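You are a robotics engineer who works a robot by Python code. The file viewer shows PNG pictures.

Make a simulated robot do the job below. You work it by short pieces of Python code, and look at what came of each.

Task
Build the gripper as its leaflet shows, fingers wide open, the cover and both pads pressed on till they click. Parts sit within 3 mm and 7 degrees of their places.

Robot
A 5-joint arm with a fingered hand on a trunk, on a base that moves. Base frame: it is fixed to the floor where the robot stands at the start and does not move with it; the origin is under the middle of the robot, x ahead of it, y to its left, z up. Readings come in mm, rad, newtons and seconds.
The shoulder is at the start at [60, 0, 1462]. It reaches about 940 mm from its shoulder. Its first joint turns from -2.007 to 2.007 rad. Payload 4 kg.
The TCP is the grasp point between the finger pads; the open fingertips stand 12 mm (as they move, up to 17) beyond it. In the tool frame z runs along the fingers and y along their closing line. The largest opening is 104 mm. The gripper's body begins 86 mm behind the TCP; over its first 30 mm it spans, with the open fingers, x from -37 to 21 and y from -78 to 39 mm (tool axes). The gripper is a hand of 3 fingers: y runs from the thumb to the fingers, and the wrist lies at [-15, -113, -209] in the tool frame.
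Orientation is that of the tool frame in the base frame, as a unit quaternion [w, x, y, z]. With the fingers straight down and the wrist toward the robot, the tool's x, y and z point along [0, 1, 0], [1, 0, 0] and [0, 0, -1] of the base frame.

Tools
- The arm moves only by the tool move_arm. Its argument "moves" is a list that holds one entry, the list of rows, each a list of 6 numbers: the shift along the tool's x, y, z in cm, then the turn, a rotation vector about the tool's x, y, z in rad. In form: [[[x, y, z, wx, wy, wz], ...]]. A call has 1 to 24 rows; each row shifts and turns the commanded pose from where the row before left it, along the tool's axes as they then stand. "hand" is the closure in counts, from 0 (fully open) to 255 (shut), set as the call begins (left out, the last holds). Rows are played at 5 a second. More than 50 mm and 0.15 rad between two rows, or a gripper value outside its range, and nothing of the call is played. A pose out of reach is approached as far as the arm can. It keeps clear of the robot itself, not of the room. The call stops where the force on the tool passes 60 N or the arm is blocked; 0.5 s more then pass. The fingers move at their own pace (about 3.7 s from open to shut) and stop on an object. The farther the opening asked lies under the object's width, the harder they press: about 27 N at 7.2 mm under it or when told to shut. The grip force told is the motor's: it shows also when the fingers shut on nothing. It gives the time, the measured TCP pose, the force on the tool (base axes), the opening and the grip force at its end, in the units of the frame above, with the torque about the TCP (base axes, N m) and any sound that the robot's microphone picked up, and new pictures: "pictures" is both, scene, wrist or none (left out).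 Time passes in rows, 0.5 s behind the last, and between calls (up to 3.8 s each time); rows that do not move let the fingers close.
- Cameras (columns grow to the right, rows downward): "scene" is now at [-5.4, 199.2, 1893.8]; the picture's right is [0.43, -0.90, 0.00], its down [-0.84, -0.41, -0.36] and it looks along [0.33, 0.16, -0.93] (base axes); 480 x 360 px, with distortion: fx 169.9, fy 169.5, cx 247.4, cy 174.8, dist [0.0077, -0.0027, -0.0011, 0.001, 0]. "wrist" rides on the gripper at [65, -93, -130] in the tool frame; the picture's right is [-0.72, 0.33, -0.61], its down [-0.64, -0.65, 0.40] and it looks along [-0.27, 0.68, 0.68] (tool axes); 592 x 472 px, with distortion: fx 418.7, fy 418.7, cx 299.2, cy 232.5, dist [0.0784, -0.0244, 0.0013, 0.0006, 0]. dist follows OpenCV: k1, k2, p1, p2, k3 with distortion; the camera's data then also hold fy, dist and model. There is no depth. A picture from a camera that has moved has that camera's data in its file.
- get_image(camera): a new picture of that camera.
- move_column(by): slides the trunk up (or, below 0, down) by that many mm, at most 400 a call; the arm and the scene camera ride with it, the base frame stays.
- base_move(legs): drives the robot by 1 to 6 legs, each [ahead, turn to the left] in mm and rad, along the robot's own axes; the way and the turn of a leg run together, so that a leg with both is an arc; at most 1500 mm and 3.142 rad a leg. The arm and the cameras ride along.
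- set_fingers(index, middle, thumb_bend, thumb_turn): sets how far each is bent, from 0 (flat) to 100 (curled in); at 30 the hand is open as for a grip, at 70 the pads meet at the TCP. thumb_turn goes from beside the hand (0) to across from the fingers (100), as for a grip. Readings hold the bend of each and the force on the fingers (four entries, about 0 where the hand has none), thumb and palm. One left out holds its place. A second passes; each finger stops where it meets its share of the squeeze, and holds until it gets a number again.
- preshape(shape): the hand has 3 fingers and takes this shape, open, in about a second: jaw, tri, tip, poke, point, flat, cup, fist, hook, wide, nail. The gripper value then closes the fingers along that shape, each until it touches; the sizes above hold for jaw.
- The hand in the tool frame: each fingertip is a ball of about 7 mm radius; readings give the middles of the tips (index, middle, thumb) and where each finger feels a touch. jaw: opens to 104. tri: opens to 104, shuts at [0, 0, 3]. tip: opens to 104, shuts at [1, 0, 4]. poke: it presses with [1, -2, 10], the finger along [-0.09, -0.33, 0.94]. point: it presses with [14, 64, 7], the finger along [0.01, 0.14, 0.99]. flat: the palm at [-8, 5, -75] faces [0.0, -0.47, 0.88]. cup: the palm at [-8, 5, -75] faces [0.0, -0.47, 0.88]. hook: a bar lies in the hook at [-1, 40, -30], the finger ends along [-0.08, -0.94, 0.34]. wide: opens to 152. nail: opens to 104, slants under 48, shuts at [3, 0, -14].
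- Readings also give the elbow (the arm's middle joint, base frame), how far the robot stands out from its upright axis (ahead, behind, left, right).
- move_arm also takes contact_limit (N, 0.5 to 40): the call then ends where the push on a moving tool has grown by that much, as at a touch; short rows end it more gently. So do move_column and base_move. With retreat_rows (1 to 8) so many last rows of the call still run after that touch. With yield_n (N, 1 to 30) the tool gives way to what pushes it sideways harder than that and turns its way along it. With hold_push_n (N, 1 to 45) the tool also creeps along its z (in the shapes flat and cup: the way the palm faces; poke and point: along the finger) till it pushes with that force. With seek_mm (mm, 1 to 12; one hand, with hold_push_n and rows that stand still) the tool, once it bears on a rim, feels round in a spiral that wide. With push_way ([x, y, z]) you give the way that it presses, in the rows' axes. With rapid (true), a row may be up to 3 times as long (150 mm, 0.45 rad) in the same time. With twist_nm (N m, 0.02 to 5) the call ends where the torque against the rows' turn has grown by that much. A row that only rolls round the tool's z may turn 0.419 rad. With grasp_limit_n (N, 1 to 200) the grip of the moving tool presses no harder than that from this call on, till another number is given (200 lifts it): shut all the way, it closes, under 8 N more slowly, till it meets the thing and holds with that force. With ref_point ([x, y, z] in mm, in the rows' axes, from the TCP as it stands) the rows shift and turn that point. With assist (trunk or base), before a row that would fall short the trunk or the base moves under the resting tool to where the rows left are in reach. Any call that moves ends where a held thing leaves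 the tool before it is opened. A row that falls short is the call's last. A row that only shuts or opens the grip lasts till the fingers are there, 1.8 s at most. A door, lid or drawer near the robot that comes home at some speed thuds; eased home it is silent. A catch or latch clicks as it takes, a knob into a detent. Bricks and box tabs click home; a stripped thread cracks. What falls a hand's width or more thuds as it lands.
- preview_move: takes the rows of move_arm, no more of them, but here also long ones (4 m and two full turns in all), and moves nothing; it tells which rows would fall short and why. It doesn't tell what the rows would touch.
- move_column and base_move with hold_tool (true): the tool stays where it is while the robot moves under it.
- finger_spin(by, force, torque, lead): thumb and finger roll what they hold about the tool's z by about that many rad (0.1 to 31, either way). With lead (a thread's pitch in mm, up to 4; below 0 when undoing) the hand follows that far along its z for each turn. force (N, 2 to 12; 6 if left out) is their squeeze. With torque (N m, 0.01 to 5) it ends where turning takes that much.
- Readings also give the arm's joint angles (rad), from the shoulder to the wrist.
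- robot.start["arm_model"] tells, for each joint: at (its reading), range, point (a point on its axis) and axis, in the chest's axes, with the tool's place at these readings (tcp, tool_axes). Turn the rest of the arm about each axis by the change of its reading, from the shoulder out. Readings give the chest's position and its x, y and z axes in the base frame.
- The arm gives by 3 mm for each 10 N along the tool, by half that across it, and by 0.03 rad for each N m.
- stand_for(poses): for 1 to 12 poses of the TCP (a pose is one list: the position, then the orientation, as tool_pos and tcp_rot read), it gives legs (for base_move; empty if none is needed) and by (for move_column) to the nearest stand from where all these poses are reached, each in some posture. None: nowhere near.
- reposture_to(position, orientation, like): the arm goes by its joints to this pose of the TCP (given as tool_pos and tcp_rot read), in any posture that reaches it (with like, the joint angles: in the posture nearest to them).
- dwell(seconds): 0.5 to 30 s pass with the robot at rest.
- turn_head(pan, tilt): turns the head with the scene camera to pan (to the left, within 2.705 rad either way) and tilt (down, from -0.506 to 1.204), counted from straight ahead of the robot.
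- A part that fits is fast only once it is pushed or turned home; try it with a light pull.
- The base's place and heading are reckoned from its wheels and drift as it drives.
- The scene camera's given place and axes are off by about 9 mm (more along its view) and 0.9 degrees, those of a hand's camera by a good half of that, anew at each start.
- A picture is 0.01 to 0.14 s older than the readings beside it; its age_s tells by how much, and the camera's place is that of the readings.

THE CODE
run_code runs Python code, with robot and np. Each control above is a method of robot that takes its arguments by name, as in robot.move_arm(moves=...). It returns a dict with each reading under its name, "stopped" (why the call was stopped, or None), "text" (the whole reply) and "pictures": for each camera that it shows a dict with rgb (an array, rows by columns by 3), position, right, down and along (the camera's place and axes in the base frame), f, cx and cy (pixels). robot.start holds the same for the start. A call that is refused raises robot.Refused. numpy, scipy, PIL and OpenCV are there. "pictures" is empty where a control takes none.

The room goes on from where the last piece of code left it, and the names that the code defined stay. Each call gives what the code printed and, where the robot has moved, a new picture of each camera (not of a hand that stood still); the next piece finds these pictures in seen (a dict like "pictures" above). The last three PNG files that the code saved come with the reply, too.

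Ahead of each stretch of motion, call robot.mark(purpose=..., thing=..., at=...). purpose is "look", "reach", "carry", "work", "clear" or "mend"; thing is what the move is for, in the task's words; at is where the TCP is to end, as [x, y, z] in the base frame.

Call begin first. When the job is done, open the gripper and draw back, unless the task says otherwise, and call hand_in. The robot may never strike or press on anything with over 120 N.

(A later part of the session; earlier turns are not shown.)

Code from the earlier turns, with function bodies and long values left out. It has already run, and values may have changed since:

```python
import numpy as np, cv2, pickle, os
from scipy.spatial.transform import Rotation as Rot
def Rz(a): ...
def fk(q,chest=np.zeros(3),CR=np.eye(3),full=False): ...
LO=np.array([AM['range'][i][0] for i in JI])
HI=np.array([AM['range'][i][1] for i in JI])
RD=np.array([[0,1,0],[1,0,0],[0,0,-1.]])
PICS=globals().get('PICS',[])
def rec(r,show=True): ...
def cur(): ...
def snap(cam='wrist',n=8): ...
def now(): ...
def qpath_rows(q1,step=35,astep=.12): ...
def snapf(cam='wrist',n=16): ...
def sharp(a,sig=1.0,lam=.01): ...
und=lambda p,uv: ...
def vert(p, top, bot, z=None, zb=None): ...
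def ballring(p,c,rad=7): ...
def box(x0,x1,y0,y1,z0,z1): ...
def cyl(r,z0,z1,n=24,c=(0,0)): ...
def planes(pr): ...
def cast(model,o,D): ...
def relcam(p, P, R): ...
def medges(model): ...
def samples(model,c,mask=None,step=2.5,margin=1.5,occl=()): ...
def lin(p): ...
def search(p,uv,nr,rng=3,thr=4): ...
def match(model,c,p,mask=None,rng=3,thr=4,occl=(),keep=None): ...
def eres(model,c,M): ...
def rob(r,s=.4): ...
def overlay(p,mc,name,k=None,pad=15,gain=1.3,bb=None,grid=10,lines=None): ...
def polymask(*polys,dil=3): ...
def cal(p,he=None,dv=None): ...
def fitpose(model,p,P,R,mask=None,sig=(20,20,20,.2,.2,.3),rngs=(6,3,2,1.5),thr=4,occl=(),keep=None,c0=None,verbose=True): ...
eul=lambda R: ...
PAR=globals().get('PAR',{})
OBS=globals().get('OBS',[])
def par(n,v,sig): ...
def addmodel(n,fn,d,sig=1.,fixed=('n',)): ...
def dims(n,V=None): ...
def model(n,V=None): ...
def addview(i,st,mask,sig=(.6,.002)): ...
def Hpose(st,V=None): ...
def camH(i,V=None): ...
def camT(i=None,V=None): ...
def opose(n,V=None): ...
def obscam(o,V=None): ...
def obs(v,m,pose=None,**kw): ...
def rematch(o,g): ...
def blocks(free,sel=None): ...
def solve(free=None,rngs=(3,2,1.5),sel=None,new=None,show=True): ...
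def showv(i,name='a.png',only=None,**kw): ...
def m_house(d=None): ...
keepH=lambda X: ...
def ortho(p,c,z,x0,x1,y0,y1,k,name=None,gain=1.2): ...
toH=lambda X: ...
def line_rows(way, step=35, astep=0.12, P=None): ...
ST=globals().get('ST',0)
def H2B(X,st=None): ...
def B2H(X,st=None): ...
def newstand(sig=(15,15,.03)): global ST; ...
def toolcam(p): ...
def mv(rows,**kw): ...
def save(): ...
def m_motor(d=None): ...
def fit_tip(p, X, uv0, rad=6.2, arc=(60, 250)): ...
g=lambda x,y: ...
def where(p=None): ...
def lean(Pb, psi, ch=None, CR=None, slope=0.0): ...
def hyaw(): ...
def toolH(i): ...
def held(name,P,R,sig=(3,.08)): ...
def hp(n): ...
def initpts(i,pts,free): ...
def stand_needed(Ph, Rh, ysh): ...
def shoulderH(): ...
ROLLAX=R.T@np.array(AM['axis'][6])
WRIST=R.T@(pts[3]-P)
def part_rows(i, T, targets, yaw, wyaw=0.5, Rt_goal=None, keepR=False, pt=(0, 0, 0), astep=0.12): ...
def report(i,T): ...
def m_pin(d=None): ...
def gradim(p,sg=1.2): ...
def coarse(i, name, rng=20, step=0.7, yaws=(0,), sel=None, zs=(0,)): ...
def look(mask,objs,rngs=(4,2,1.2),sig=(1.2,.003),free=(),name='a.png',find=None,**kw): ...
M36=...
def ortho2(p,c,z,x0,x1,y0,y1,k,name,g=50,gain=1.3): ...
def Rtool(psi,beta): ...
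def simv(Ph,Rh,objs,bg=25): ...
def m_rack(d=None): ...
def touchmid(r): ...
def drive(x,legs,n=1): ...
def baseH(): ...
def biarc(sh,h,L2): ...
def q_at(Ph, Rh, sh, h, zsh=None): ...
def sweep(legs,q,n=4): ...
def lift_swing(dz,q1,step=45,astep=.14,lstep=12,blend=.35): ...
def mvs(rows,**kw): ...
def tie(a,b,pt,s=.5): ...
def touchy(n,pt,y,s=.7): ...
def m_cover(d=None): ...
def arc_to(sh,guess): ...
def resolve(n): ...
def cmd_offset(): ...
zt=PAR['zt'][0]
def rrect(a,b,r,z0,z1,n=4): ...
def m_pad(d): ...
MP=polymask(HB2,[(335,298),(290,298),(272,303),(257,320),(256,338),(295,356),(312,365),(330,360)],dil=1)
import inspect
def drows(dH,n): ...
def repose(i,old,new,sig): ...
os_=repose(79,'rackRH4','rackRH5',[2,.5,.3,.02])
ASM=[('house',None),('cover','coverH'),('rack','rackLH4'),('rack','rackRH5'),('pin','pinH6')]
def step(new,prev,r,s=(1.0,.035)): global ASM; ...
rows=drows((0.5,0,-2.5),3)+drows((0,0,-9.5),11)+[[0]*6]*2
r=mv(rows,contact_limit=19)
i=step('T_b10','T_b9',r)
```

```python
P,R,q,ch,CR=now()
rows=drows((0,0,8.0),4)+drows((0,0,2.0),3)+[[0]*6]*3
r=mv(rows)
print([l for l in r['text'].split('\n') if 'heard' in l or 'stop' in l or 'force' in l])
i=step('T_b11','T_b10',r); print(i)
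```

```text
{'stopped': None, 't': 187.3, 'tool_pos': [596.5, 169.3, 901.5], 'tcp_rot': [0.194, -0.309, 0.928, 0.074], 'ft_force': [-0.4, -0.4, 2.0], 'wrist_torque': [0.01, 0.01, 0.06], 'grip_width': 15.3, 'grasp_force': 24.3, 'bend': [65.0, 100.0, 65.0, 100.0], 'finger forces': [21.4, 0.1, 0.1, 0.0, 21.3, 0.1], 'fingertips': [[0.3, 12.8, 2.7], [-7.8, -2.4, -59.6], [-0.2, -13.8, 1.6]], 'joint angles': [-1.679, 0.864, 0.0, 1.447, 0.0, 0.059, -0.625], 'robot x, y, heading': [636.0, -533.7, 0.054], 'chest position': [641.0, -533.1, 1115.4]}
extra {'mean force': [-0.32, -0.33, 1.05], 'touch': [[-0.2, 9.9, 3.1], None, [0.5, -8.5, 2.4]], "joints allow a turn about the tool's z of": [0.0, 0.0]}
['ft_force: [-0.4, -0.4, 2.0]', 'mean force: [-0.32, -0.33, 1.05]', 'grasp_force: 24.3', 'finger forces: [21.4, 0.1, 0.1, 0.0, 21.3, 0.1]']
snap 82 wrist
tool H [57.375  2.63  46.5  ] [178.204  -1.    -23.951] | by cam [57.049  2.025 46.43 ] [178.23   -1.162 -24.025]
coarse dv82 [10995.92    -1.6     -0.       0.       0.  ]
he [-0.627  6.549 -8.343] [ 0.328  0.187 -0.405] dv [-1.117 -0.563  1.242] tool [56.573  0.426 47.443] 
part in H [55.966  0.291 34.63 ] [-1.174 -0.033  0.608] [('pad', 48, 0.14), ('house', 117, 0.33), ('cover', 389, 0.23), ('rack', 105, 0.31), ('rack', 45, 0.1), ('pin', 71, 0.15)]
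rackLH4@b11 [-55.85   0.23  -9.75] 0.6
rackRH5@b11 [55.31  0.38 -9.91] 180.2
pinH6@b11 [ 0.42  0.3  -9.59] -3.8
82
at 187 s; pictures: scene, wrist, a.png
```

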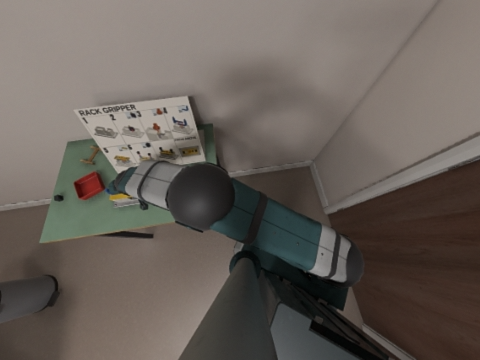

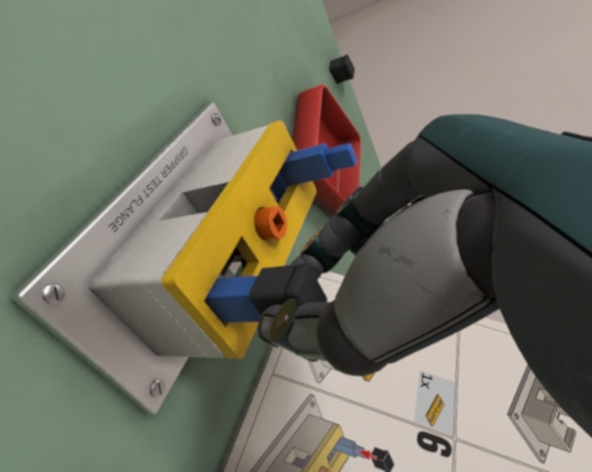

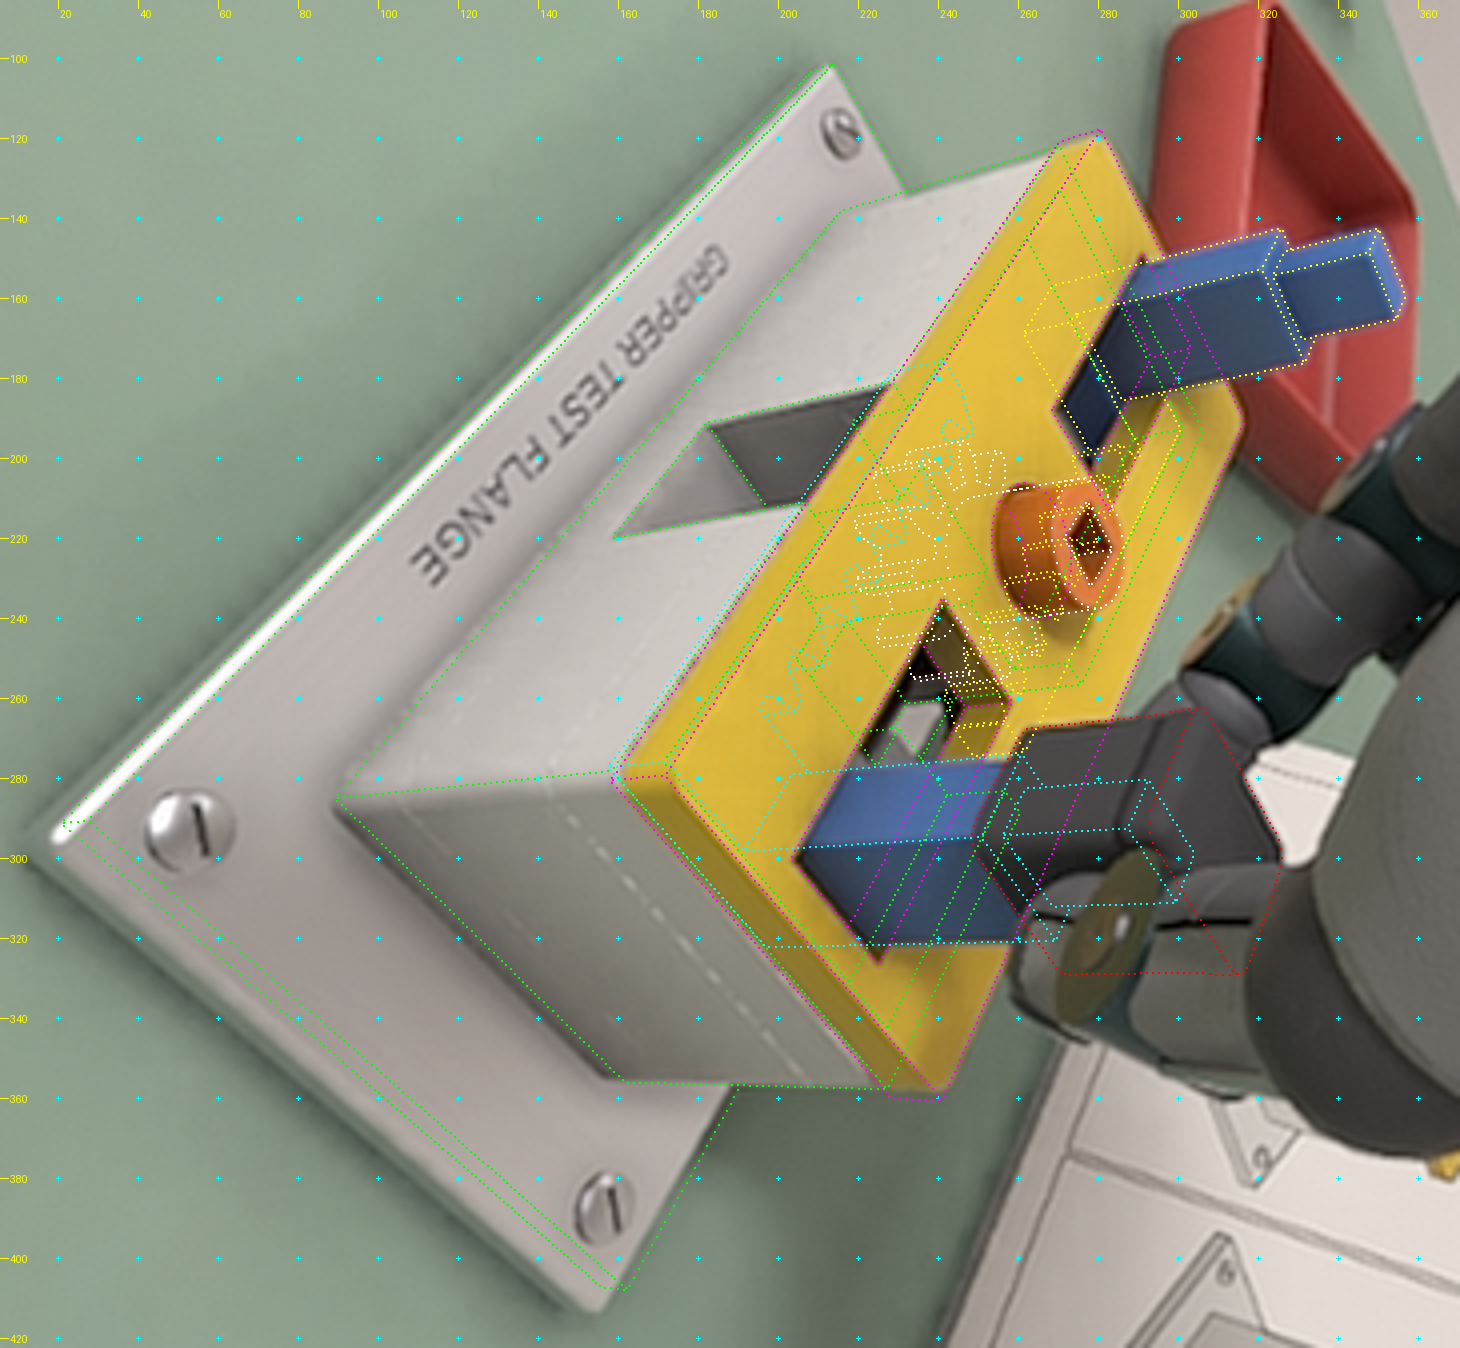

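```python
P,R,q,ch,CR=now()
rows=drows((0,0,1.6),3)+[[0]*6]*4
r=mv(rows)
print([l for l in r['text'].split('\n') if 'heard' in l or 'stop' in l or 'force' in l])
i=step('T_b12','T_b11',r); print(i)
```

```text
{'stopped': None, 't': 188.8, 'tool_pos': [595.9, 168.4, 903.6], 'tcp_rot': [0.194, -0.309, 0.928, 0.074], 'ft_force': [0.1, -1.4, -1.1], 'wrist_torque': [-0.03, -0.03, 0.01], 'grip_width': 15.3, 'grasp_force': 24.3, 'bend': [65.0, 100.0, 64.0, 100.0], 'finger forces': [21.1, 0.0, 0.1, 0.0, 21.6, 0.0], 'fingertips': [[0.3, 12.8, 2.7], [-7.8, -2.4, -59.6], [-0.2, -13.8, 1.6]], 'joint angles': [-1.681, 0.86, 0.0, 1.45, 0.0, 0.061, -0.623], 'robot x, y, heading': [636.0, -533.7, 0.054], 'chest position': [641.1, -533.0, 1115.4]}
extra {'mean force': [-0.09, -0.6, -1.31], 'touch': [[-0.6, 10.0, 3.1], None, [0.8, -8.0, 2.0]], "joints allow a turn about the tool's z of": [0.0, 0.0]}
['ft_force: [0.1, -1.4, -1.1]', 'mean force: [-0.09, -0.6, -1.31]', 'grasp_force: 24.3', 'finger forces: [21.1, 0.0, 0.1, 0.0, 21.6, 0.0]']
snap 83 wrist
tool H [57.699  1.598 48.6  ] [178.204  -1.    -23.951] | by cam [57.848  0.705 47.118] [178.251  -1.031 -24.027]
coarse dv83 [11015.85    -1.6      1.6      0.       0.  ]
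he [-0.627  6.549 -8.343] [ 0.328  0.187 -0.405] dv [-0.691  0.188  1.397] tool [56.848 -0.169 48.415] 
part in H [56.318 -0.351 35.233] [-1.389 -0.382  0.864] [('pad', 48, 0.08), ('house', 111, 0.33), ('cover', 391, 0.23), ('rack', 102, 0.32), ('rack', 45, 0.19), ('pin', 75, 0.18)]
rackLH4@b12 [-55.93   0.21  -9.75] 0.8
rackRH5@b12 [55.25  0.35 -9.91] 179.9
pinH6@b12 [ 0.46  0.42 -9.57] -2.5
83
at 189 s; pictures: scene, wrist, a.png
```

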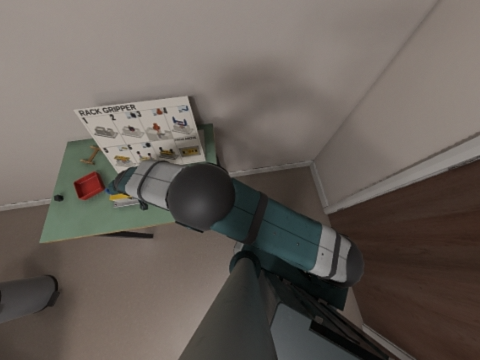

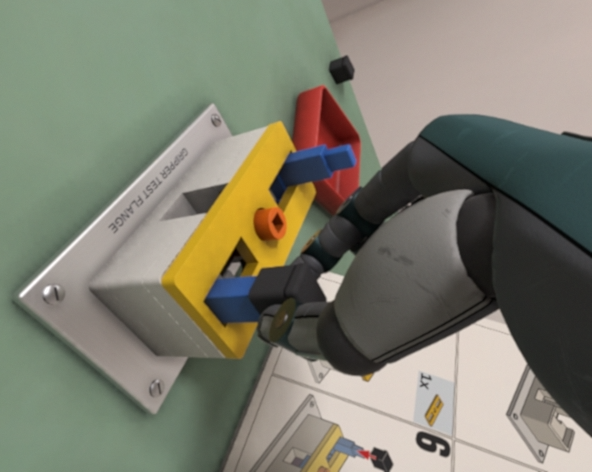

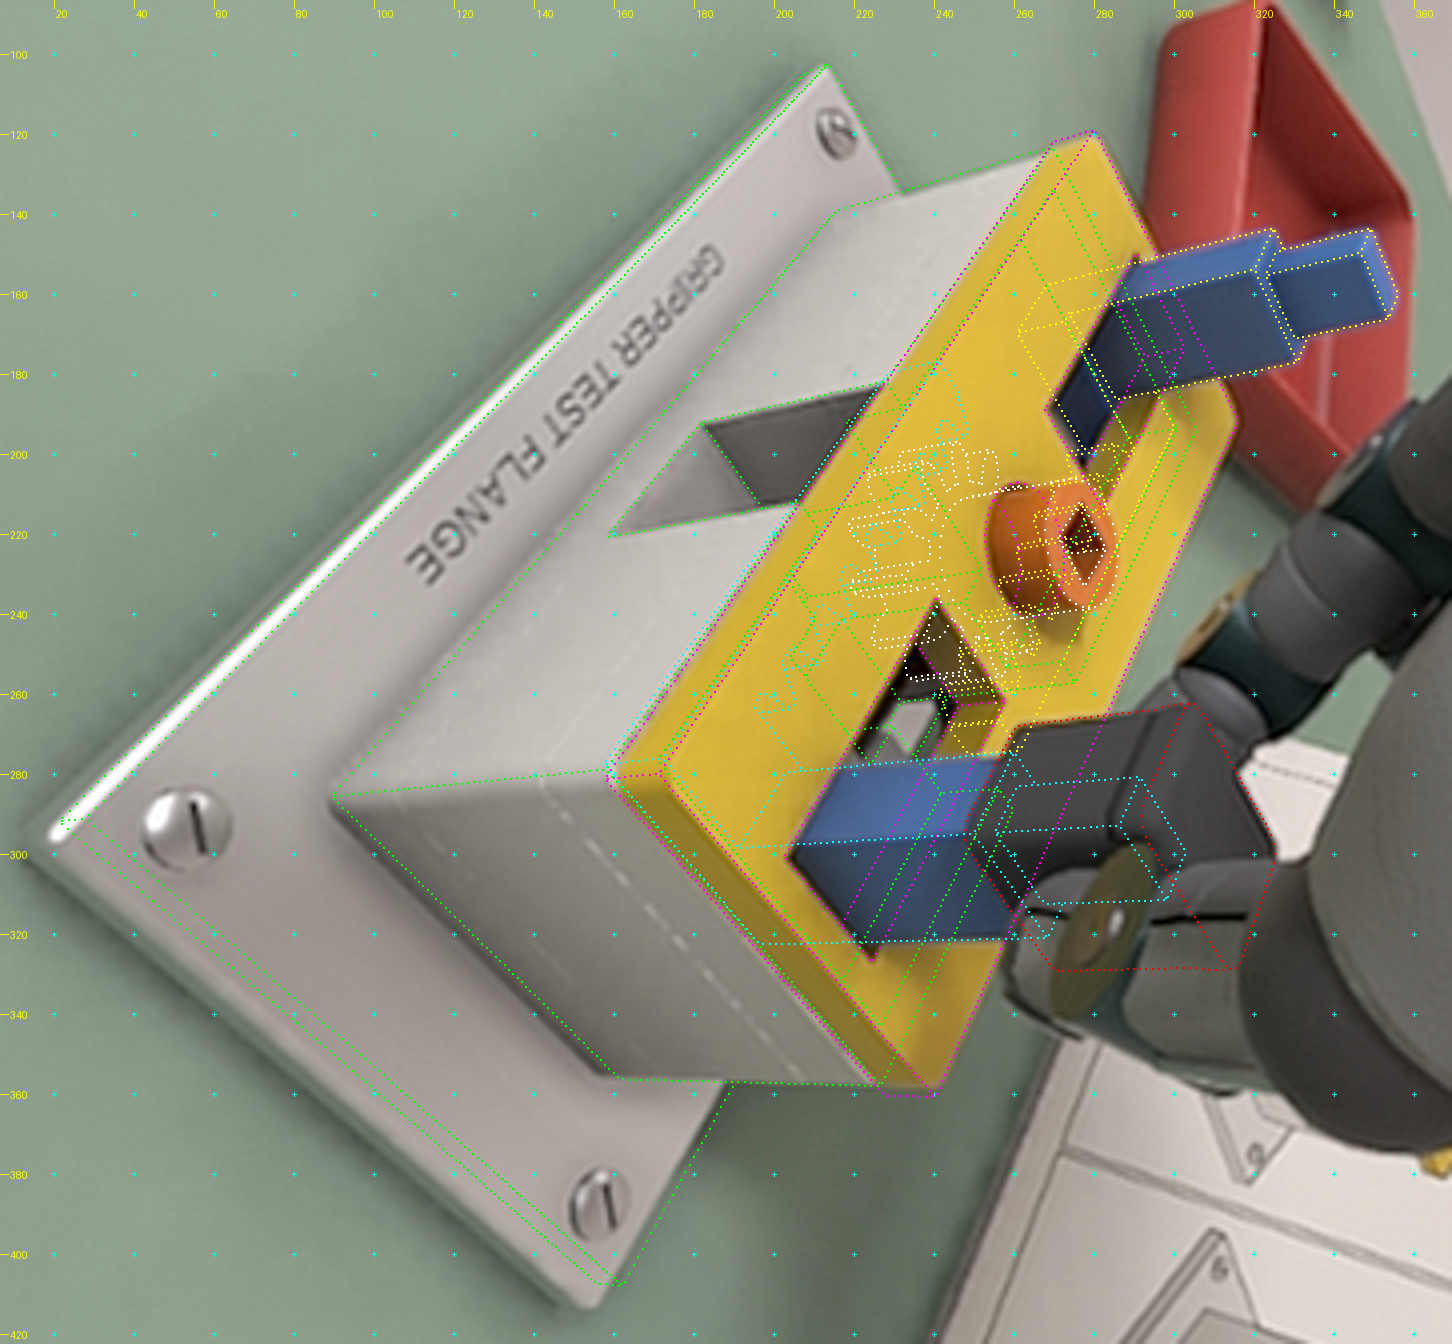

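```python
print(baseH(), shoulderH(), now()[2], WRIST, ROLLAX, LO,HI)
zsh=shoulderH()[0][2]
pa=PAR['padA0']; 
def leanH(Ph,psi,sh,h,slope=0.):
    CR=Rz(h); ch=np.array([sh[0],sh[1],zsh])-CR@[60,0,0]
    pit,ro,q,ok=lean(Ph,psi,ch,CR,slope); return q,ok,fk(q,ch,CR)[1]
def beta(R): 
    y=R[:,1]; psi=np.arctan2(y[1],y[0]); M=Rz(-psi)@R@RD.T; return np.degrees(Rot.from_matrix(M).as_rotvec()[0])
for nm,c in (('long',np.pi/2),('short',np.pi)):
  for ysh in (-400,-470,-540):
    for xsh in range(50,420,40):
        sh=(xsh,ysh); h=np.radians(50)
        q1,o1,R1=leanH(np.array([pa[0],pa[1],zt+13]),c+pa[2],sh,h)
        q2,o2,R2=leanH(np.array([-56,0,47]),c,sh,h)
        if abs(beta(R1)-beta(R2))<3: print(nm,sh,o1,o2,'beta',round(beta(R1),1),round(beta(R2),1),q1.round(2),q2.round(2))
```

```text
[ 632.362 -403.084    0.947] (array([ 667.414, -354.388,  260.4  ]), np.float64(54.25320526847199)) [-1.681  0.86   1.45   0.061 -0.623] [ -15.089 -113.586 -209.179] [0.    0.602 0.799] [-1.955 -0.314  0.035 -2.007 -3.002] [1.955 2.705 2.566 2.007 3.002]
long (170, -400) True True beta 23.6 21.1 [-1.51  0.96  1.62 -0.19  0.63] [-1.14  0.4   2.41 -0.39  0.57]
long (210, -400) True True beta 25.9 25.4 [-1.55  1.02  1.5  -0.15  0.68] [-1.21  0.44  2.37 -0.43  0.67]
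long (250, -400) True True beta 28.3 29.8 [-1.58  1.08  1.37 -0.1   0.73] [-1.28  0.48  2.32 -0.47  0.76]
long (130, -470) True True beta 17.4 14.6 [-1.4   1.    1.49 -0.05  0.48] [-1.02  0.46  2.22 -0.23  0.41]
long (170, -470) True True beta 19.6 18.1 [-1.44  1.06  1.37 -0.01  0.53] [-1.09  0.49  2.19 -0.25  0.5 ]
long (210, -470) True True beta 21.8 21.7 [-1.48  1.13  1.23  0.05  0.59] [-1.15  0.53  2.14 -0.26  0.58]
long (250, -470) True True beta 23.9 25.4 [-1.51  1.21  1.07  0.11  0.63] [-1.22  0.57  2.1  -0.29  0.67]
long (410, -470) False True beta 42.2 41.8 [-1.63  1.69  0.21  0.24  0.93] [-1.42  0.77  1.84 -0.4   0.98]
long (90, -540) True True beta 12.4 9.7 [-1.3   1.07  1.3   0.09  0.35] [-0.92  0.56  2.   -0.09  0.28]
long (130, -540) True True beta 14.4 12.8 [-1.34  1.13  1.18  0.14  0.4 ] [-0.98  0.58  1.98 -0.1   0.36]
long (170, -540) True True beta 16.5 15.8 [-1.38  1.21  1.03  0.2   0.46] [-1.05  0.61  1.94 -0.1   0.44]
long (210, -540) True True beta 18.5 19.0 [-1.42  1.3   0.84  0.28  0.51] [-1.11  0.64  1.9  -0.11  0.52]
long (250, -540) True True beta 20.4 22.1 [-1.45  1.45  0.55  0.42  0.55] [-1.16  0.67  1.85 -0.12  0.59]
long (290, -540) False True beta 24.5 25.4 [-1.49  1.63  0.21  0.51  0.62] [-1.22  0.71  1.79 -0.13  0.67]
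long (330, -540) False True beta 30.7 28.7 [-1.52  1.66  0.21  0.39  0.72] [-1.27  0.76  1.73 -0.14  0.74]
short (50, -400) False False beta -91.8 -92.5 [-1.5   1.27  1.95 -1.68 -1.59] [-1.1   1.11  2.56 -2.13 -1.6 ]
short (90, -400) False False beta -91.7 -92.4 [-1.54  1.28  1.87 -1.6  -1.59] [-1.17  1.09  2.54 -2.09 -1.6 ]
short (130, -400) False False beta -91.6 -92.3 [-1.58  1.29  1.78 -1.52 -1.59] [-1.24  1.06  2.5  -2.03 -1.6 ]
short (170, -400) False False beta -91.6 -92.2 [-1.61  1.31  1.68 -1.44 -1.59] [-1.3   1.04  2.46 -1.96 -1.59]
short (50, -470) False False beta -91.7 -92.2 [-1.43  1.29  1.79 -1.53 -1.59] [-1.05  1.03  2.41 -1.9  -1.59]
short (90, -470) False False beta -91.6 -92.1 [-1.47  1.3   1.7  -1.46 -1.59] [-1.11  1.02  2.38 -1.86 -1.59]
short (130, -470) False False beta -91.5 -92.1 [-1.51  1.32  1.61 -1.38 -1.59] [-1.17  1.01  2.35 -1.82 -1.59]
short (170, -470) False False beta -91.5 -92.0 [-1.54  1.35  1.5  -1.3  -1.59] [-1.23  1.01  2.31 -1.77 -1.59]
short (210, -470) False False beta -91.4 -91.9 [-1.57  1.39  1.38 -1.21 -1.59] [-1.29  1.    2.25 -1.71 -1.59]
short (250, -470) False False beta -91.4 -91.9 [-1.61  1.44  1.23 -1.12 -1.59] [-1.34  1.    2.19 -1.65 -1.59]
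short (50, -540) False False beta -91.5 -91.9 [-1.36  1.33  1.59 -1.37 -1.59] [-1.    1.    2.23 -1.69 -1.59]
short (90, -540) False False beta -91.5 -91.9 [-1.4   1.35  1.5  -1.3  -1.59] [-1.06  1.    2.2  -1.66 -1.59]
short (130, -540) False False beta -91.4 -91.8 [-1.44  1.38  1.39 -1.23 -1.59] [-1.12  1.    2.17 -1.63 -1.59]
short (170, -540) False False beta -91.4 -91.8 [-1.48  1.43  1.27 -1.14 -1.59] [-1.18  1.01  2.12 -1.59 -1.59]
short (210, -540) False False beta -91.3 -91.7 [-1.51  1.48  1.13 -1.05 -1.58] [-1.23  1.01  2.07 -1.54 -1.59]
short (250, -540) False False beta -91.3 -91.7 [-1.54  1.55  0.95 -0.94 -1.58] [-1.28  1.02  2.01 -1.49 -1.59]
short (290, -540) False False beta -91.2 -91.6 [-1.57  1.66  0.7  -0.8  -1.58] [-1.33  1.04  1.94 -1.43 -1.59]
at 189 s; pictures: none, as the robot has not moved
```

```python
sh=(201,-510); h=np.radians(39)
q1,o1,R1=leanH(np.array([pa[0],pa[1],zt+13]),np.pi/2+pa[2],sh,h)
q2,o2,R2=leanH(np.array([-56,0,47]),np.pi/2,sh,h)
print(beta(R1),beta(R2),q1,q2)
for L2 in (-150,-200,-250,-300):
    legs=biarc(sh,h,L2)
    pts=drive(baseH(),legs,20); print(L2,'min leg dist',np.linalg.norm(pts[:,:2]-[340,-106],axis=1).min().round(),'min head',np.degrees(pts[:,2].min()).round())
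legs=biarc(sh,h,-200)
qh,ok,Rh=leanH(np.array([pa[0]+90,pa[1]-90,125]),np.pi/2+pa[2],sh,h); print(qh,ok)
sweep(legs,qh,6)
```

```text
19.34146416795809 19.278699632733257 [-1.626  1.197  1.071  0.157  0.528] [-1.303  0.581  2.018 -0.174  0.527]
legs [[-379.5, -1.2293], [-150.0, 0.9631]] miss [0. 0.]
-150 min leg dist 414.0 min head -16.0
legs [[-327.1, -1.2035], [-200.0, 0.9373]] miss [0. 0.]
-200 min leg dist 396.0 min head -15.0
legs [[-274.7, -1.1776], [-250.0, 0.9113]] miss [0. 0.]
-250 min leg dist 381.0 min head -13.0
legs [[-222.3, -1.1515], [-300.0, 0.8853]] miss [ 0. -0.]
-300 min leg dist 367.0 min head -12.0
legs [[-327.1, -1.2035], [-200.0, 0.9373]] miss [0. 0.]
[-1.616  0.558  1.75   0.12   0.515] True
base [ 632. -403.] 54.0 tcp [118. -32. 125.]
base [ 596. -444.] 43.0 tcp [166.  22. 125.]
base [ 553. -477.] 31.0 tcp [224.  65. 125.]
base [ 504. -500.] 20.0 tcp [290.  97. 125.]
base [ 451. -513.] 8.0 tcp [360. 114. 125.]
base [ 397. -516.] -3.0 tcp [433. 117. 125.]
base [ 343. -507.] -15.0 tcp [504. 106. 125.]
base [ 310. -501.] -6.0 tcp [374. 129. 125.]
base [ 277. -501.] 3.0 tcp [242. 132. 125.]
base [ 244. -505.] 12.0 tcp [111. 115. 125.]
base [ 212. -515.] 21.0 tcp [-16.  77. 125.]
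base [ 182. -529.] 30.0 tcp [-135.   20.  125.]
base [ 154. -548.] 39.0 tcp [-244.  -55.  125.]
at 189 s; pictures: none, as the robot has not moved
```

```python
qh,ok,Rh=leanH(np.array([-222,-82,125]),np.pi/2+pa[2],sh,h); print(qh,ok)
P,R,q,ch,CR=now()
robot.mark(purpose='clear',thing='pad',at=[float(x) for x in P+[0,0,36]])
rows=drows((0,0,-0.8),1)+[[0]*6]*3+line_rows([(P+np.array([0,0,36.]),None,None,12)])
r=mv(rows,hand=160)
print([l for l in r['text'].split('\n') if 'heard' in l or 'stop' in l or 'force' in l])
par('padBH',[55.8,0.2,34.2,-0.02],[2,1.,1.5,.05])
nm=[];A2=ASM[:2]
for (m,p),sg in zip(ASM[2:5],([2,.3,.3,.01],[2,.3,.3,.01],[.3,.3,.3,.1])):
    n=p.split('@')[0]+'@c1'; par(n,PAR[p].copy(),sg); nm.append(n); A2.append((m,n))
ASM=A2+[('pad','padBH')]
i=look(M36,ASM,free=nm+['padBH'],find=4,k=4)
for n in nm+['padBH']: print(n,np.round(PAR[n][:3],2),np.degrees(PAR[n][3]).round(1))
```

```text
[-1.619  0.477  1.889  0.061  0.519] True
{'stopped': None, 't': 191.5, 'tool_pos': [595.6, 170.5, 938.8], 'tcp_rot': [0.194, -0.309, 0.928, 0.074], 'ft_force': [0.2, -0.1, 0.4], 'wrist_torque': [0.0, -0.02, 0.01], 'grip_width': 42.0, 'grasp_force': 0.0, 'bend': [55.0, 93.0, 54.0, 100.0], 'finger forces': [0.1, 0.1, 0.1, 0.0, 0.0, 0.1], 'fingertips': [[0.2, 27.0, 4.4], [-9.1, -3.6, -47.2], [-0.4, -27.9, 2.6]], 'joint angles': [-1.679, 0.801, 0.0, 1.443, 0.0, 0.126, -0.625], 'robot x, y, heading': [636.0, -533.7, 0.054], 'chest position': [641.1, -533.0, 1115.4]}
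extra {"joints allow a turn about the tool's z of": [0.0, 0.0]}
['ft_force: [0.2, -0.1, 0.4]', 'grasp_force: 0.0', 'finger forces: [0.1, 0.1, 0.1, 0.0, 0.0, 0.1]']
snap 84 wrist
tool H [55.875  2.682 83.8  ] [178.204  -1.    -23.951] | by cam [55.84   2.302 83.073] [178.154  -1.012 -23.969]
coarse dv84 [11268.27    -1.6      0.8      0.       0.  ]
rackLH4@c1 [-55.68   0.15  -9.8 ] 1.0
rackRH5@c1 [55.89  0.43 -9.91] 180.2
pinH6@c1 [ 0.66  0.54 -9.69] -1.9
padBH [55.97  0.52 34.68] 0.3
at 192 s; pictures: scene, wrist, a.png
```

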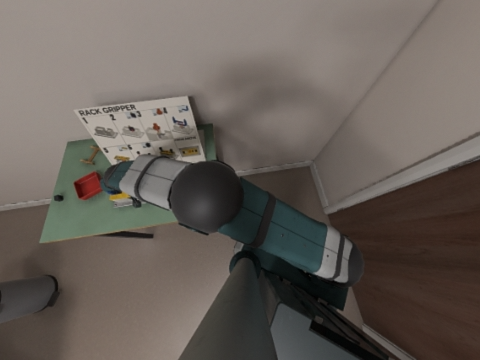

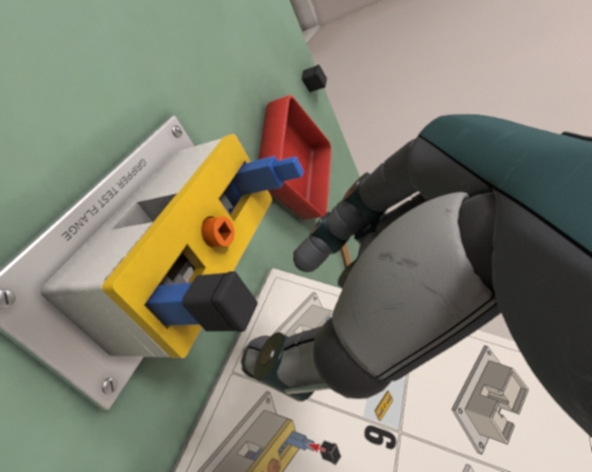

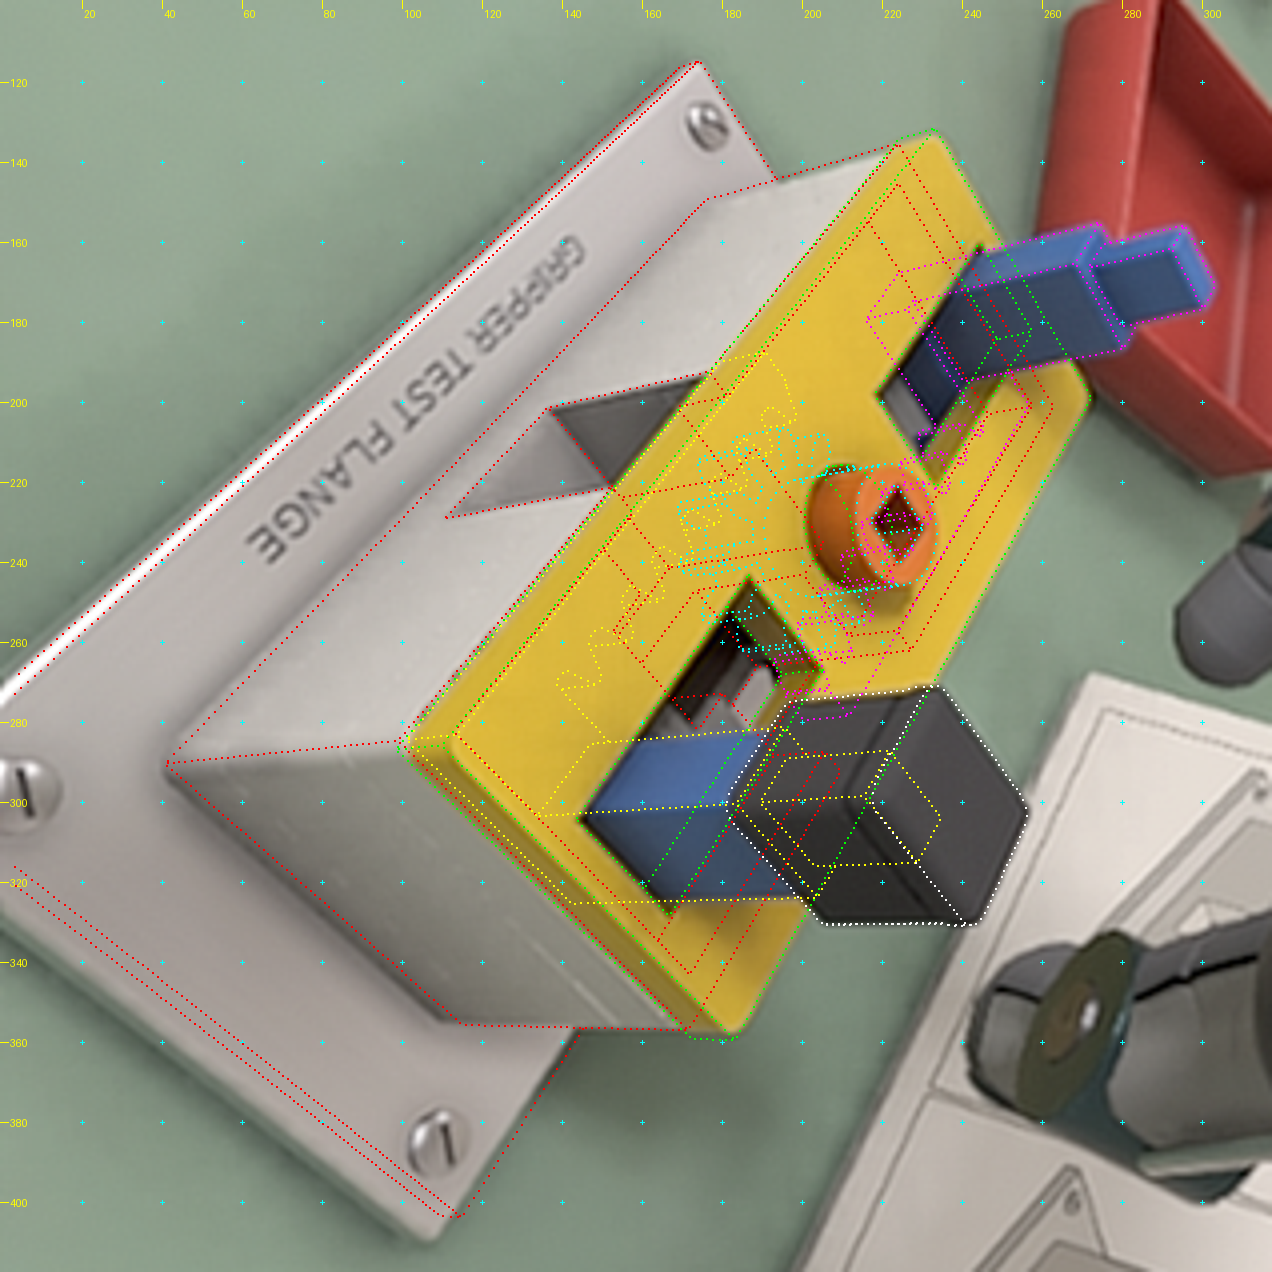

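```python
save()
robot.mark(purpose='reach',thing='pad',at=[float(x) for x in H2B(np.array([pa[0],pa[1],zt+13]))])
rows=lift_swing(0,qh)
r=mvs(rows)
if not r['stopped']:
    legs=biarc(sh,h,-200); sweep(legs,now()[2],4)
```

```text
9 rows [[56.0, 2.0, 83.0], [87.0, -17.0, 125.0], [117.0, -36.0, 125.0], [147.0, -53.0, 125.0]]
{'stopped': None, 't': 193.8, 'tool_pos': [609.7, 64.7, 979.9], 'tcp_rot': [-0.163, 0.152, 0.975, 0.024], 'ft_force': [-0.4, 0.0, -0.3], 'wrist_torque': [-0.01, 0.02, -0.01], 'grip_width': 42.0, 'grasp_force': 0.1, 'bend': [55.0, 93.0, 54.0, 100.0], 'finger forces': [0.0, 0.0, 0.0, 0.1, 0.0, 0.1], 'fingertips': [[0.2, 27.1, 3.1], [-9.1, -3.6, -47.2], [-0.4, -27.9, 2.6]], 'joint angles': [-1.618, 0.476, 0.0, 1.888, 0.0, 0.063, 0.522], 'robot x, y, heading': [636.0, -533.7, 0.054], 'chest position': [641.0, -532.9, 1115.4]}
extra {"joints allow a turn about the tool's z of": [0.0, 0.0]}
legs [[-326.9, -1.2033], [-200.0, 0.9371]] miss [0. 0.]
base [ 632. -403.] 54.0 tcp [147. -52. 126.]
base [ 575. -461.] 37.0 tcp [215.  18. 126.]
base [ 504. -500.] 20.0 tcp [302.  64. 126.]
base [ 424. -516.] 3.0 tcp [398.  83. 126.]
base [ 343. -507.] -15.0 tcp [496.  72. 126.]
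base [ 293. -500.] -1.0 tcp [308.  99. 126.]
base [ 244. -505.] 12.0 tcp [119.  81. 126.]
base [ 197. -521.] 26.0 tcp [-61.  20. 126.]
base [ 154. -548.] 39.0 tcp [-222.  -82.  126.]
at 194 s; pictures: scene, wrist
```

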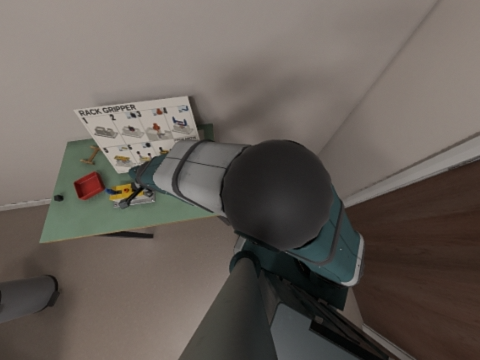

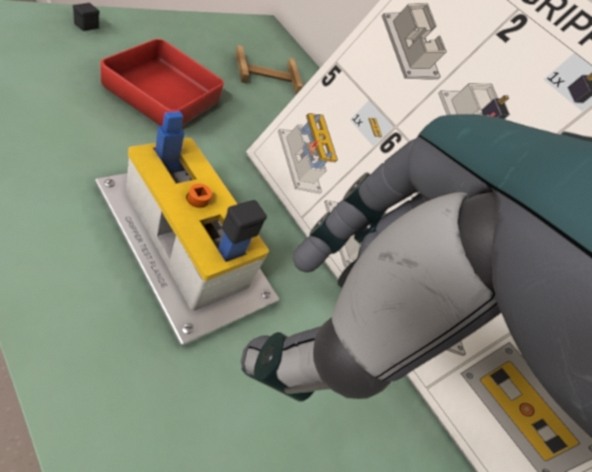

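```python
i=look(M36,ASM+[('pad','padA0')],find=6,k=3)
r=robot.base_move(legs=legs); rec(r); newstand((15,15,.03))
print(r['stopped'], baseH(), shoulderH())
```

```text
snap 85 wrist
tool H [147.125 -52.689 124.9  ] [123.464   0.158  18.957] | by cam [146.436 -52.332 126.286] [123.432   0.136  19.039]
coarse dv85 [9859.24   -1.2     0.4     0.      0.  ]
pic 86 scene
{'stopped': None, 't': 199.7, 'tool_pos': [366.2, 329.0, 979.5], 'tcp_rot': [-0.158, 0.276, 0.947, 0.044], 'ft_force': [0.2, 0.3, 0.3], 'wrist_torque': [0.01, 0.03, -0.02], 'grip_width': 42.0, 'grasp_force': 0.2, 'bend': [55.0, 93.0, 54.0, 100.0], 'finger forces': [0.0, 0.0, 0.0, 0.0, 0.0, 0.1], 'fingertips': [[0.4, 27.0, 3.7], [-9.1, -3.6, -47.2], [-0.4, -27.9, 2.6]], 'joint angles': [-1.618, 0.476, 0.0, 1.89, 0.0, 0.065, 0.518], 'robot x, y, heading': [239.2, -257.2, -0.205], 'chest position': [242.2, -255.9, 1116.5]}
None [ 166.357 -539.999    0.688] (array([ 212.712, -501.904,  261.5  ]), np.float64(39.413598374583664))
at 200 s; pictures: scene, wrist, a.png
```

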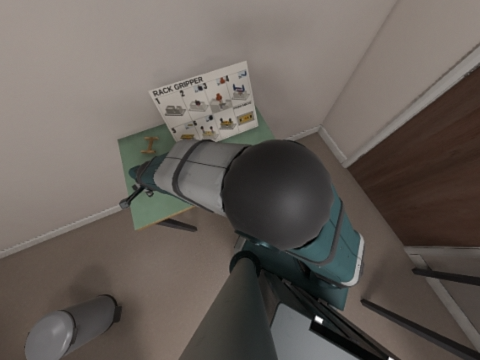

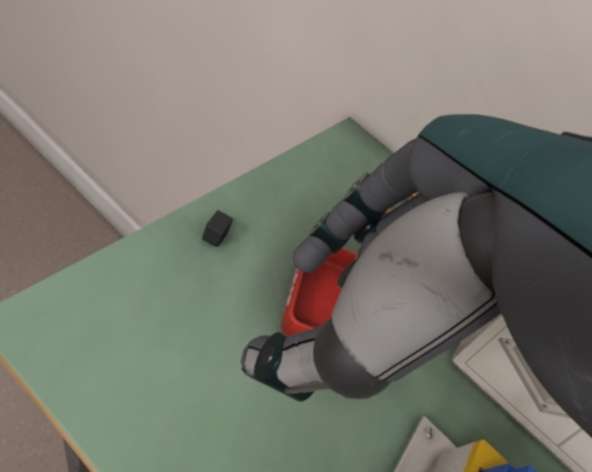

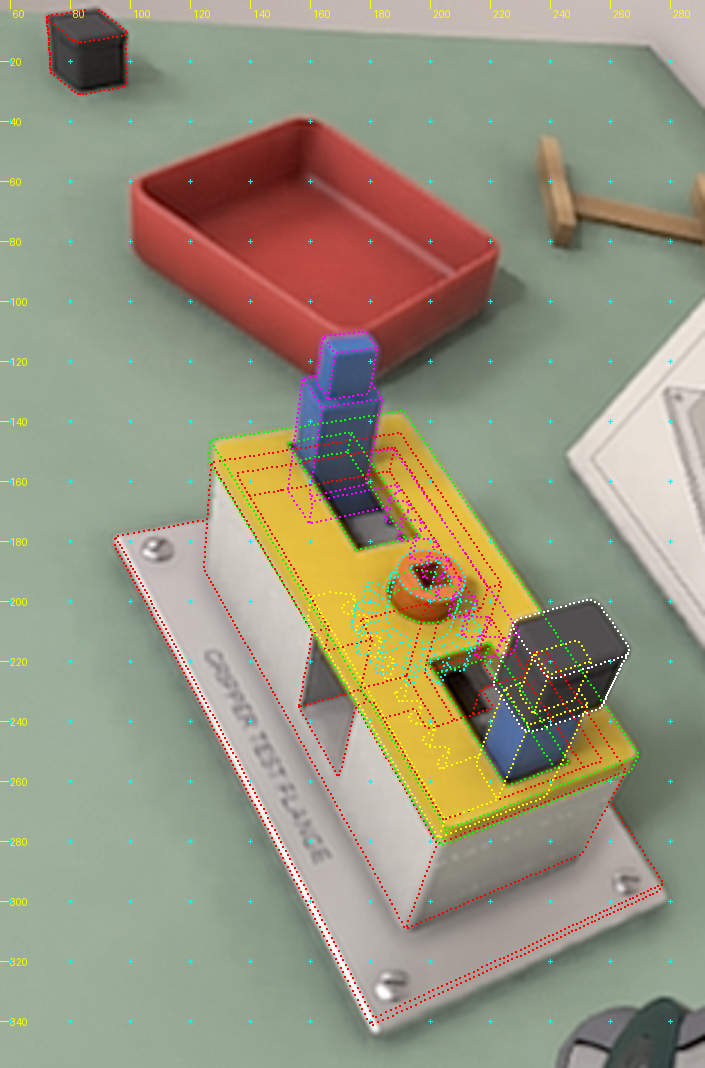

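```python
print(PAR['d_house'],PAR['d_cover'])
p=snapf('wrist'); i=len(PICS)-1
addview(i,ST,M36,(1.2,.003))
for m_,p_ in [('house',None),('cover','coverH'),('pad','padA0')]: obs(i,m_,p_)
showv(i,name='a.png',k=3,bb=(150,150,592,472))
print([ (o['m'],o.get('occl'),'keep' in o) for o in OBS if o['v']==85])
```

```text
[ 62.166  24.342  67.644  28.937  10.224 -10.289  30.127  10.354  -2.979  22.815  34.193] [68.368 29.276  7.875 20.285 63.129  9.688  9.716]
snap 87 wrist
[('house', [('cover', 'coverH'), ('rack', 'rackLH4@c1'), ('rack', 'rackRH5@c1'), ('pin', 'pinH6@c1'), ('pad', 'padBH'), ('pad', 'padA0')], True), ('cover', [('house', None), ('rack', 'rackLH4@c1'), ('rack', 'rackRH5@c1'), ('pin', 'pinH6@c1'), ('pad', 'padBH'), ('pad', 'padA0')], False), ('rack', [('house', None), ('cover', 'coverH'), ('rack', 'rackRH5@c1'), ('pin', 'pinH6@c1'), ('pad', 'padBH'), ('pad', 'padA0')], False), ('rack', [('house', None), ('cover', 'coverH'), ('rack', 'rackLH4@c1'), ('pin', 'pinH6@c1'), ('pad', 'padBH'), ('pad', 'padA0')], False), ('pin', [('house', None), ('cover', 'coverH'), ('rack', 'rackLH4@c1'), ('rack', 'rackRH5@c1'), ('pad', 'padBH'), ('pad', 'padA0')], False), ('pad', [('house', None), ('cover', 'coverH'), ('rack', 'rackLH4@c1'), ('rack', 'rackRH5@c1'), ('pin', 'pinH6@c1'), ('pad', 'padA0')], False), ('pad', [('house', None), ('cover', 'coverH'), ('rack', 'rackLH4@c1'), ('rack', 'rackRH5@c1'), ('pin', 'pinH6@c1'), ('pad', 'padBH')], False)]
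at 200 s; pictures: a.png
```

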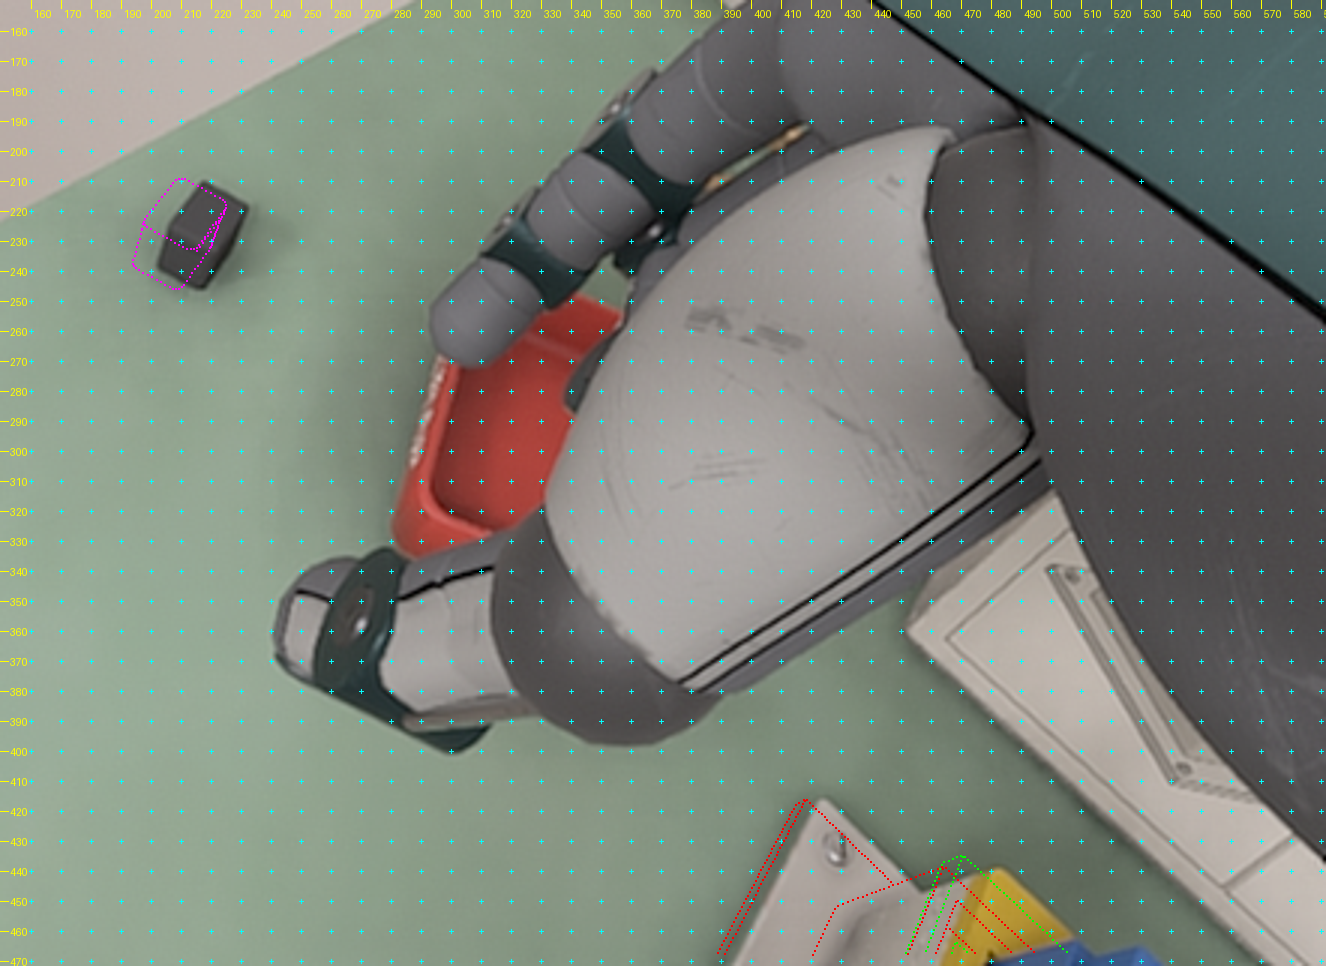

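```python
i=87
del OBS[-3:]
objs=[('house',None),('cover','coverH'),('pad','padA0')]
allo=ASM+[('pad','padA0')]
new=[]
for ob in objs:
    kw=dict(occl=[x for x in allo if x!=ob])
    if ob[0]=='house': kw['keep']=keepH
    obs(i,ob[0],ob[1],**kw); new.append(OBS[-1])
pa=PAR['padA0']
initpts(i,[(np.array([pa[0],pa[1],zt+11]),(217.3,228)),(np.array([-68.3,-29.2,8.1]),(483,438))],['st%d'%ST])
solve(free=['st%d'%ST,'dv87'],rngs=(4,3,2,1.2),new=new,sel=new,show=False)
print(PAR['st%d'%ST]-PAR['st%d'%(ST-1)],PAR['dv87'],shoulderH(),toolH(i)[0])
showv(i,name='a.png',k=3,bb=(150,150,592,472))
```

```text
init res [[-1.2, -2.5], [1.4, 0.9]]
[60.155 46.248  0.206] [-0.385 -0.296  0.985  0.002  0.001 -0.003] (array([  88.405, -608.703,  261.5  ]), np.float64(27.61422769440755)) [-240.295 -106.012  127.246]
at 200 s; pictures: a.png
```

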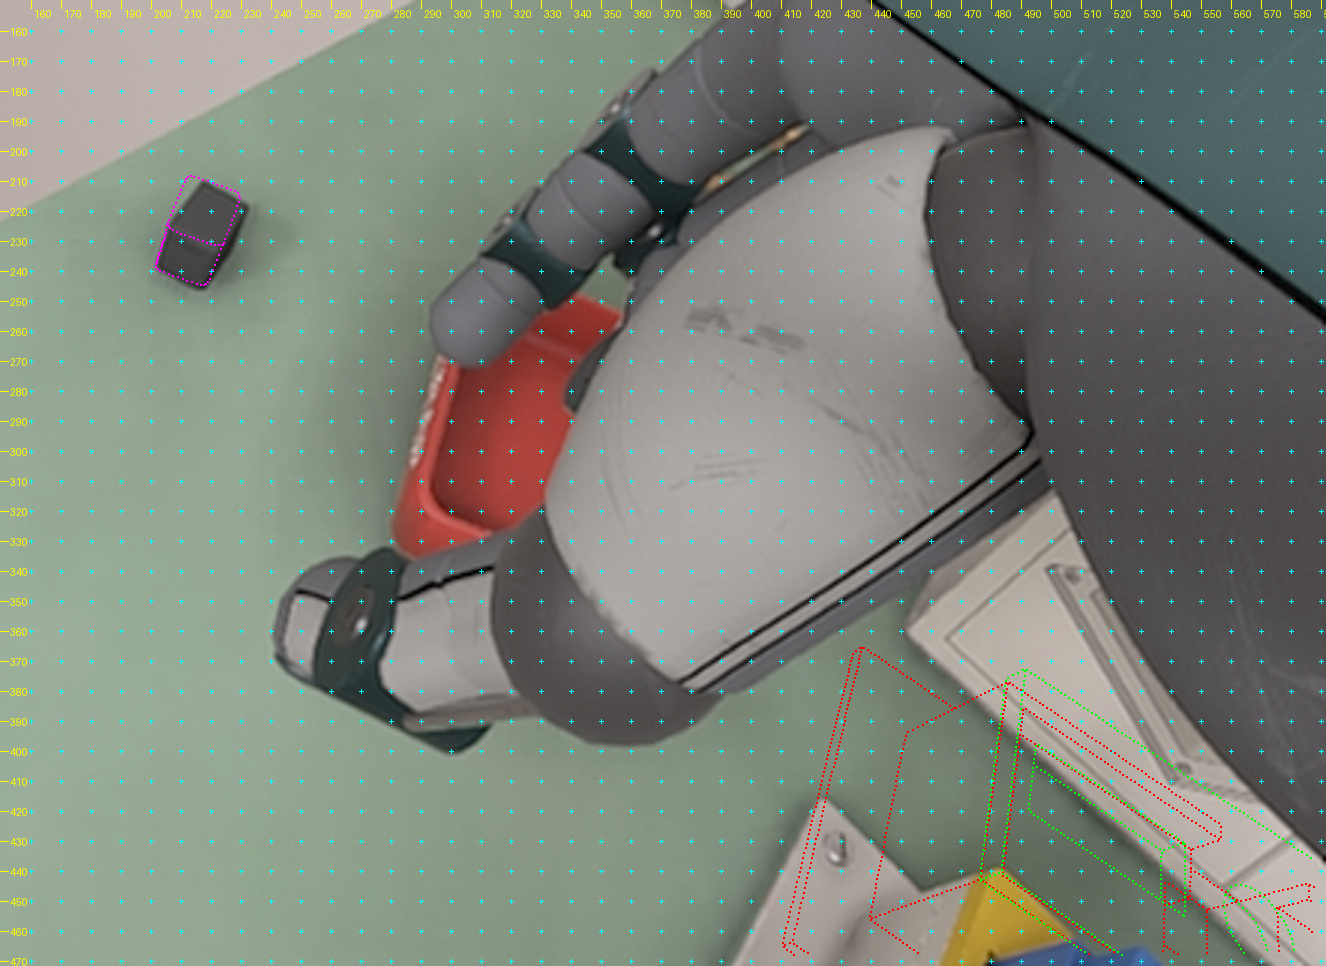

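```python
PAR['st%d'%ST][:]=PAR['st%d'%(ST-1)]; PAR['dv87'][:]=0
initpts(i,[(np.array([pa[0],pa[1],zt+11]),(217.3,228)),(np.array([-68.3,29.2,8.1]),(483,438))],['st%d'%ST])
solve(free=['st%d'%ST,'dv87'],rngs=(4,3,2,1.2),new=new,sel=new,show=False)
print(PAR['st%d'%ST]-PAR['st%d'%(ST-1)],PAR['dv87'],shoulderH(),toolH(i)[0])
showv(i,name='a.png',k=3,bb=(150,150,592,472))
s_,hd=shoulderH(); sh=s_[:2]; h=np.radians(hd); zsh=s_[2]
q1,o1,R1=leanH(np.array([pa[0],pa[1],zt+13]),np.pi/2+pa[2],sh,h)
q2,o2,R2=leanH(np.array([-56,0,47]),np.pi/2,sh,h)
print(beta(R1),beta(R2),q1,q2)
```

```text
init res [[1.3, 2.2], [-1.5, -0.6]]
[ 5.642 -3.037 -0.001] [-0.036  0.02  -1.952 -0.002  0.002  0.   ] (array([ 207.261, -504.209,  261.5  ]), np.float64(39.46494462823434)) [-217.605  -79.784  123.934]
19.93224696609358 20.01989934335162 [-1.628  1.198  1.074  0.148  0.542] [-1.308  0.579  2.031 -0.191  0.544]
at 200 s; pictures: a.png
```

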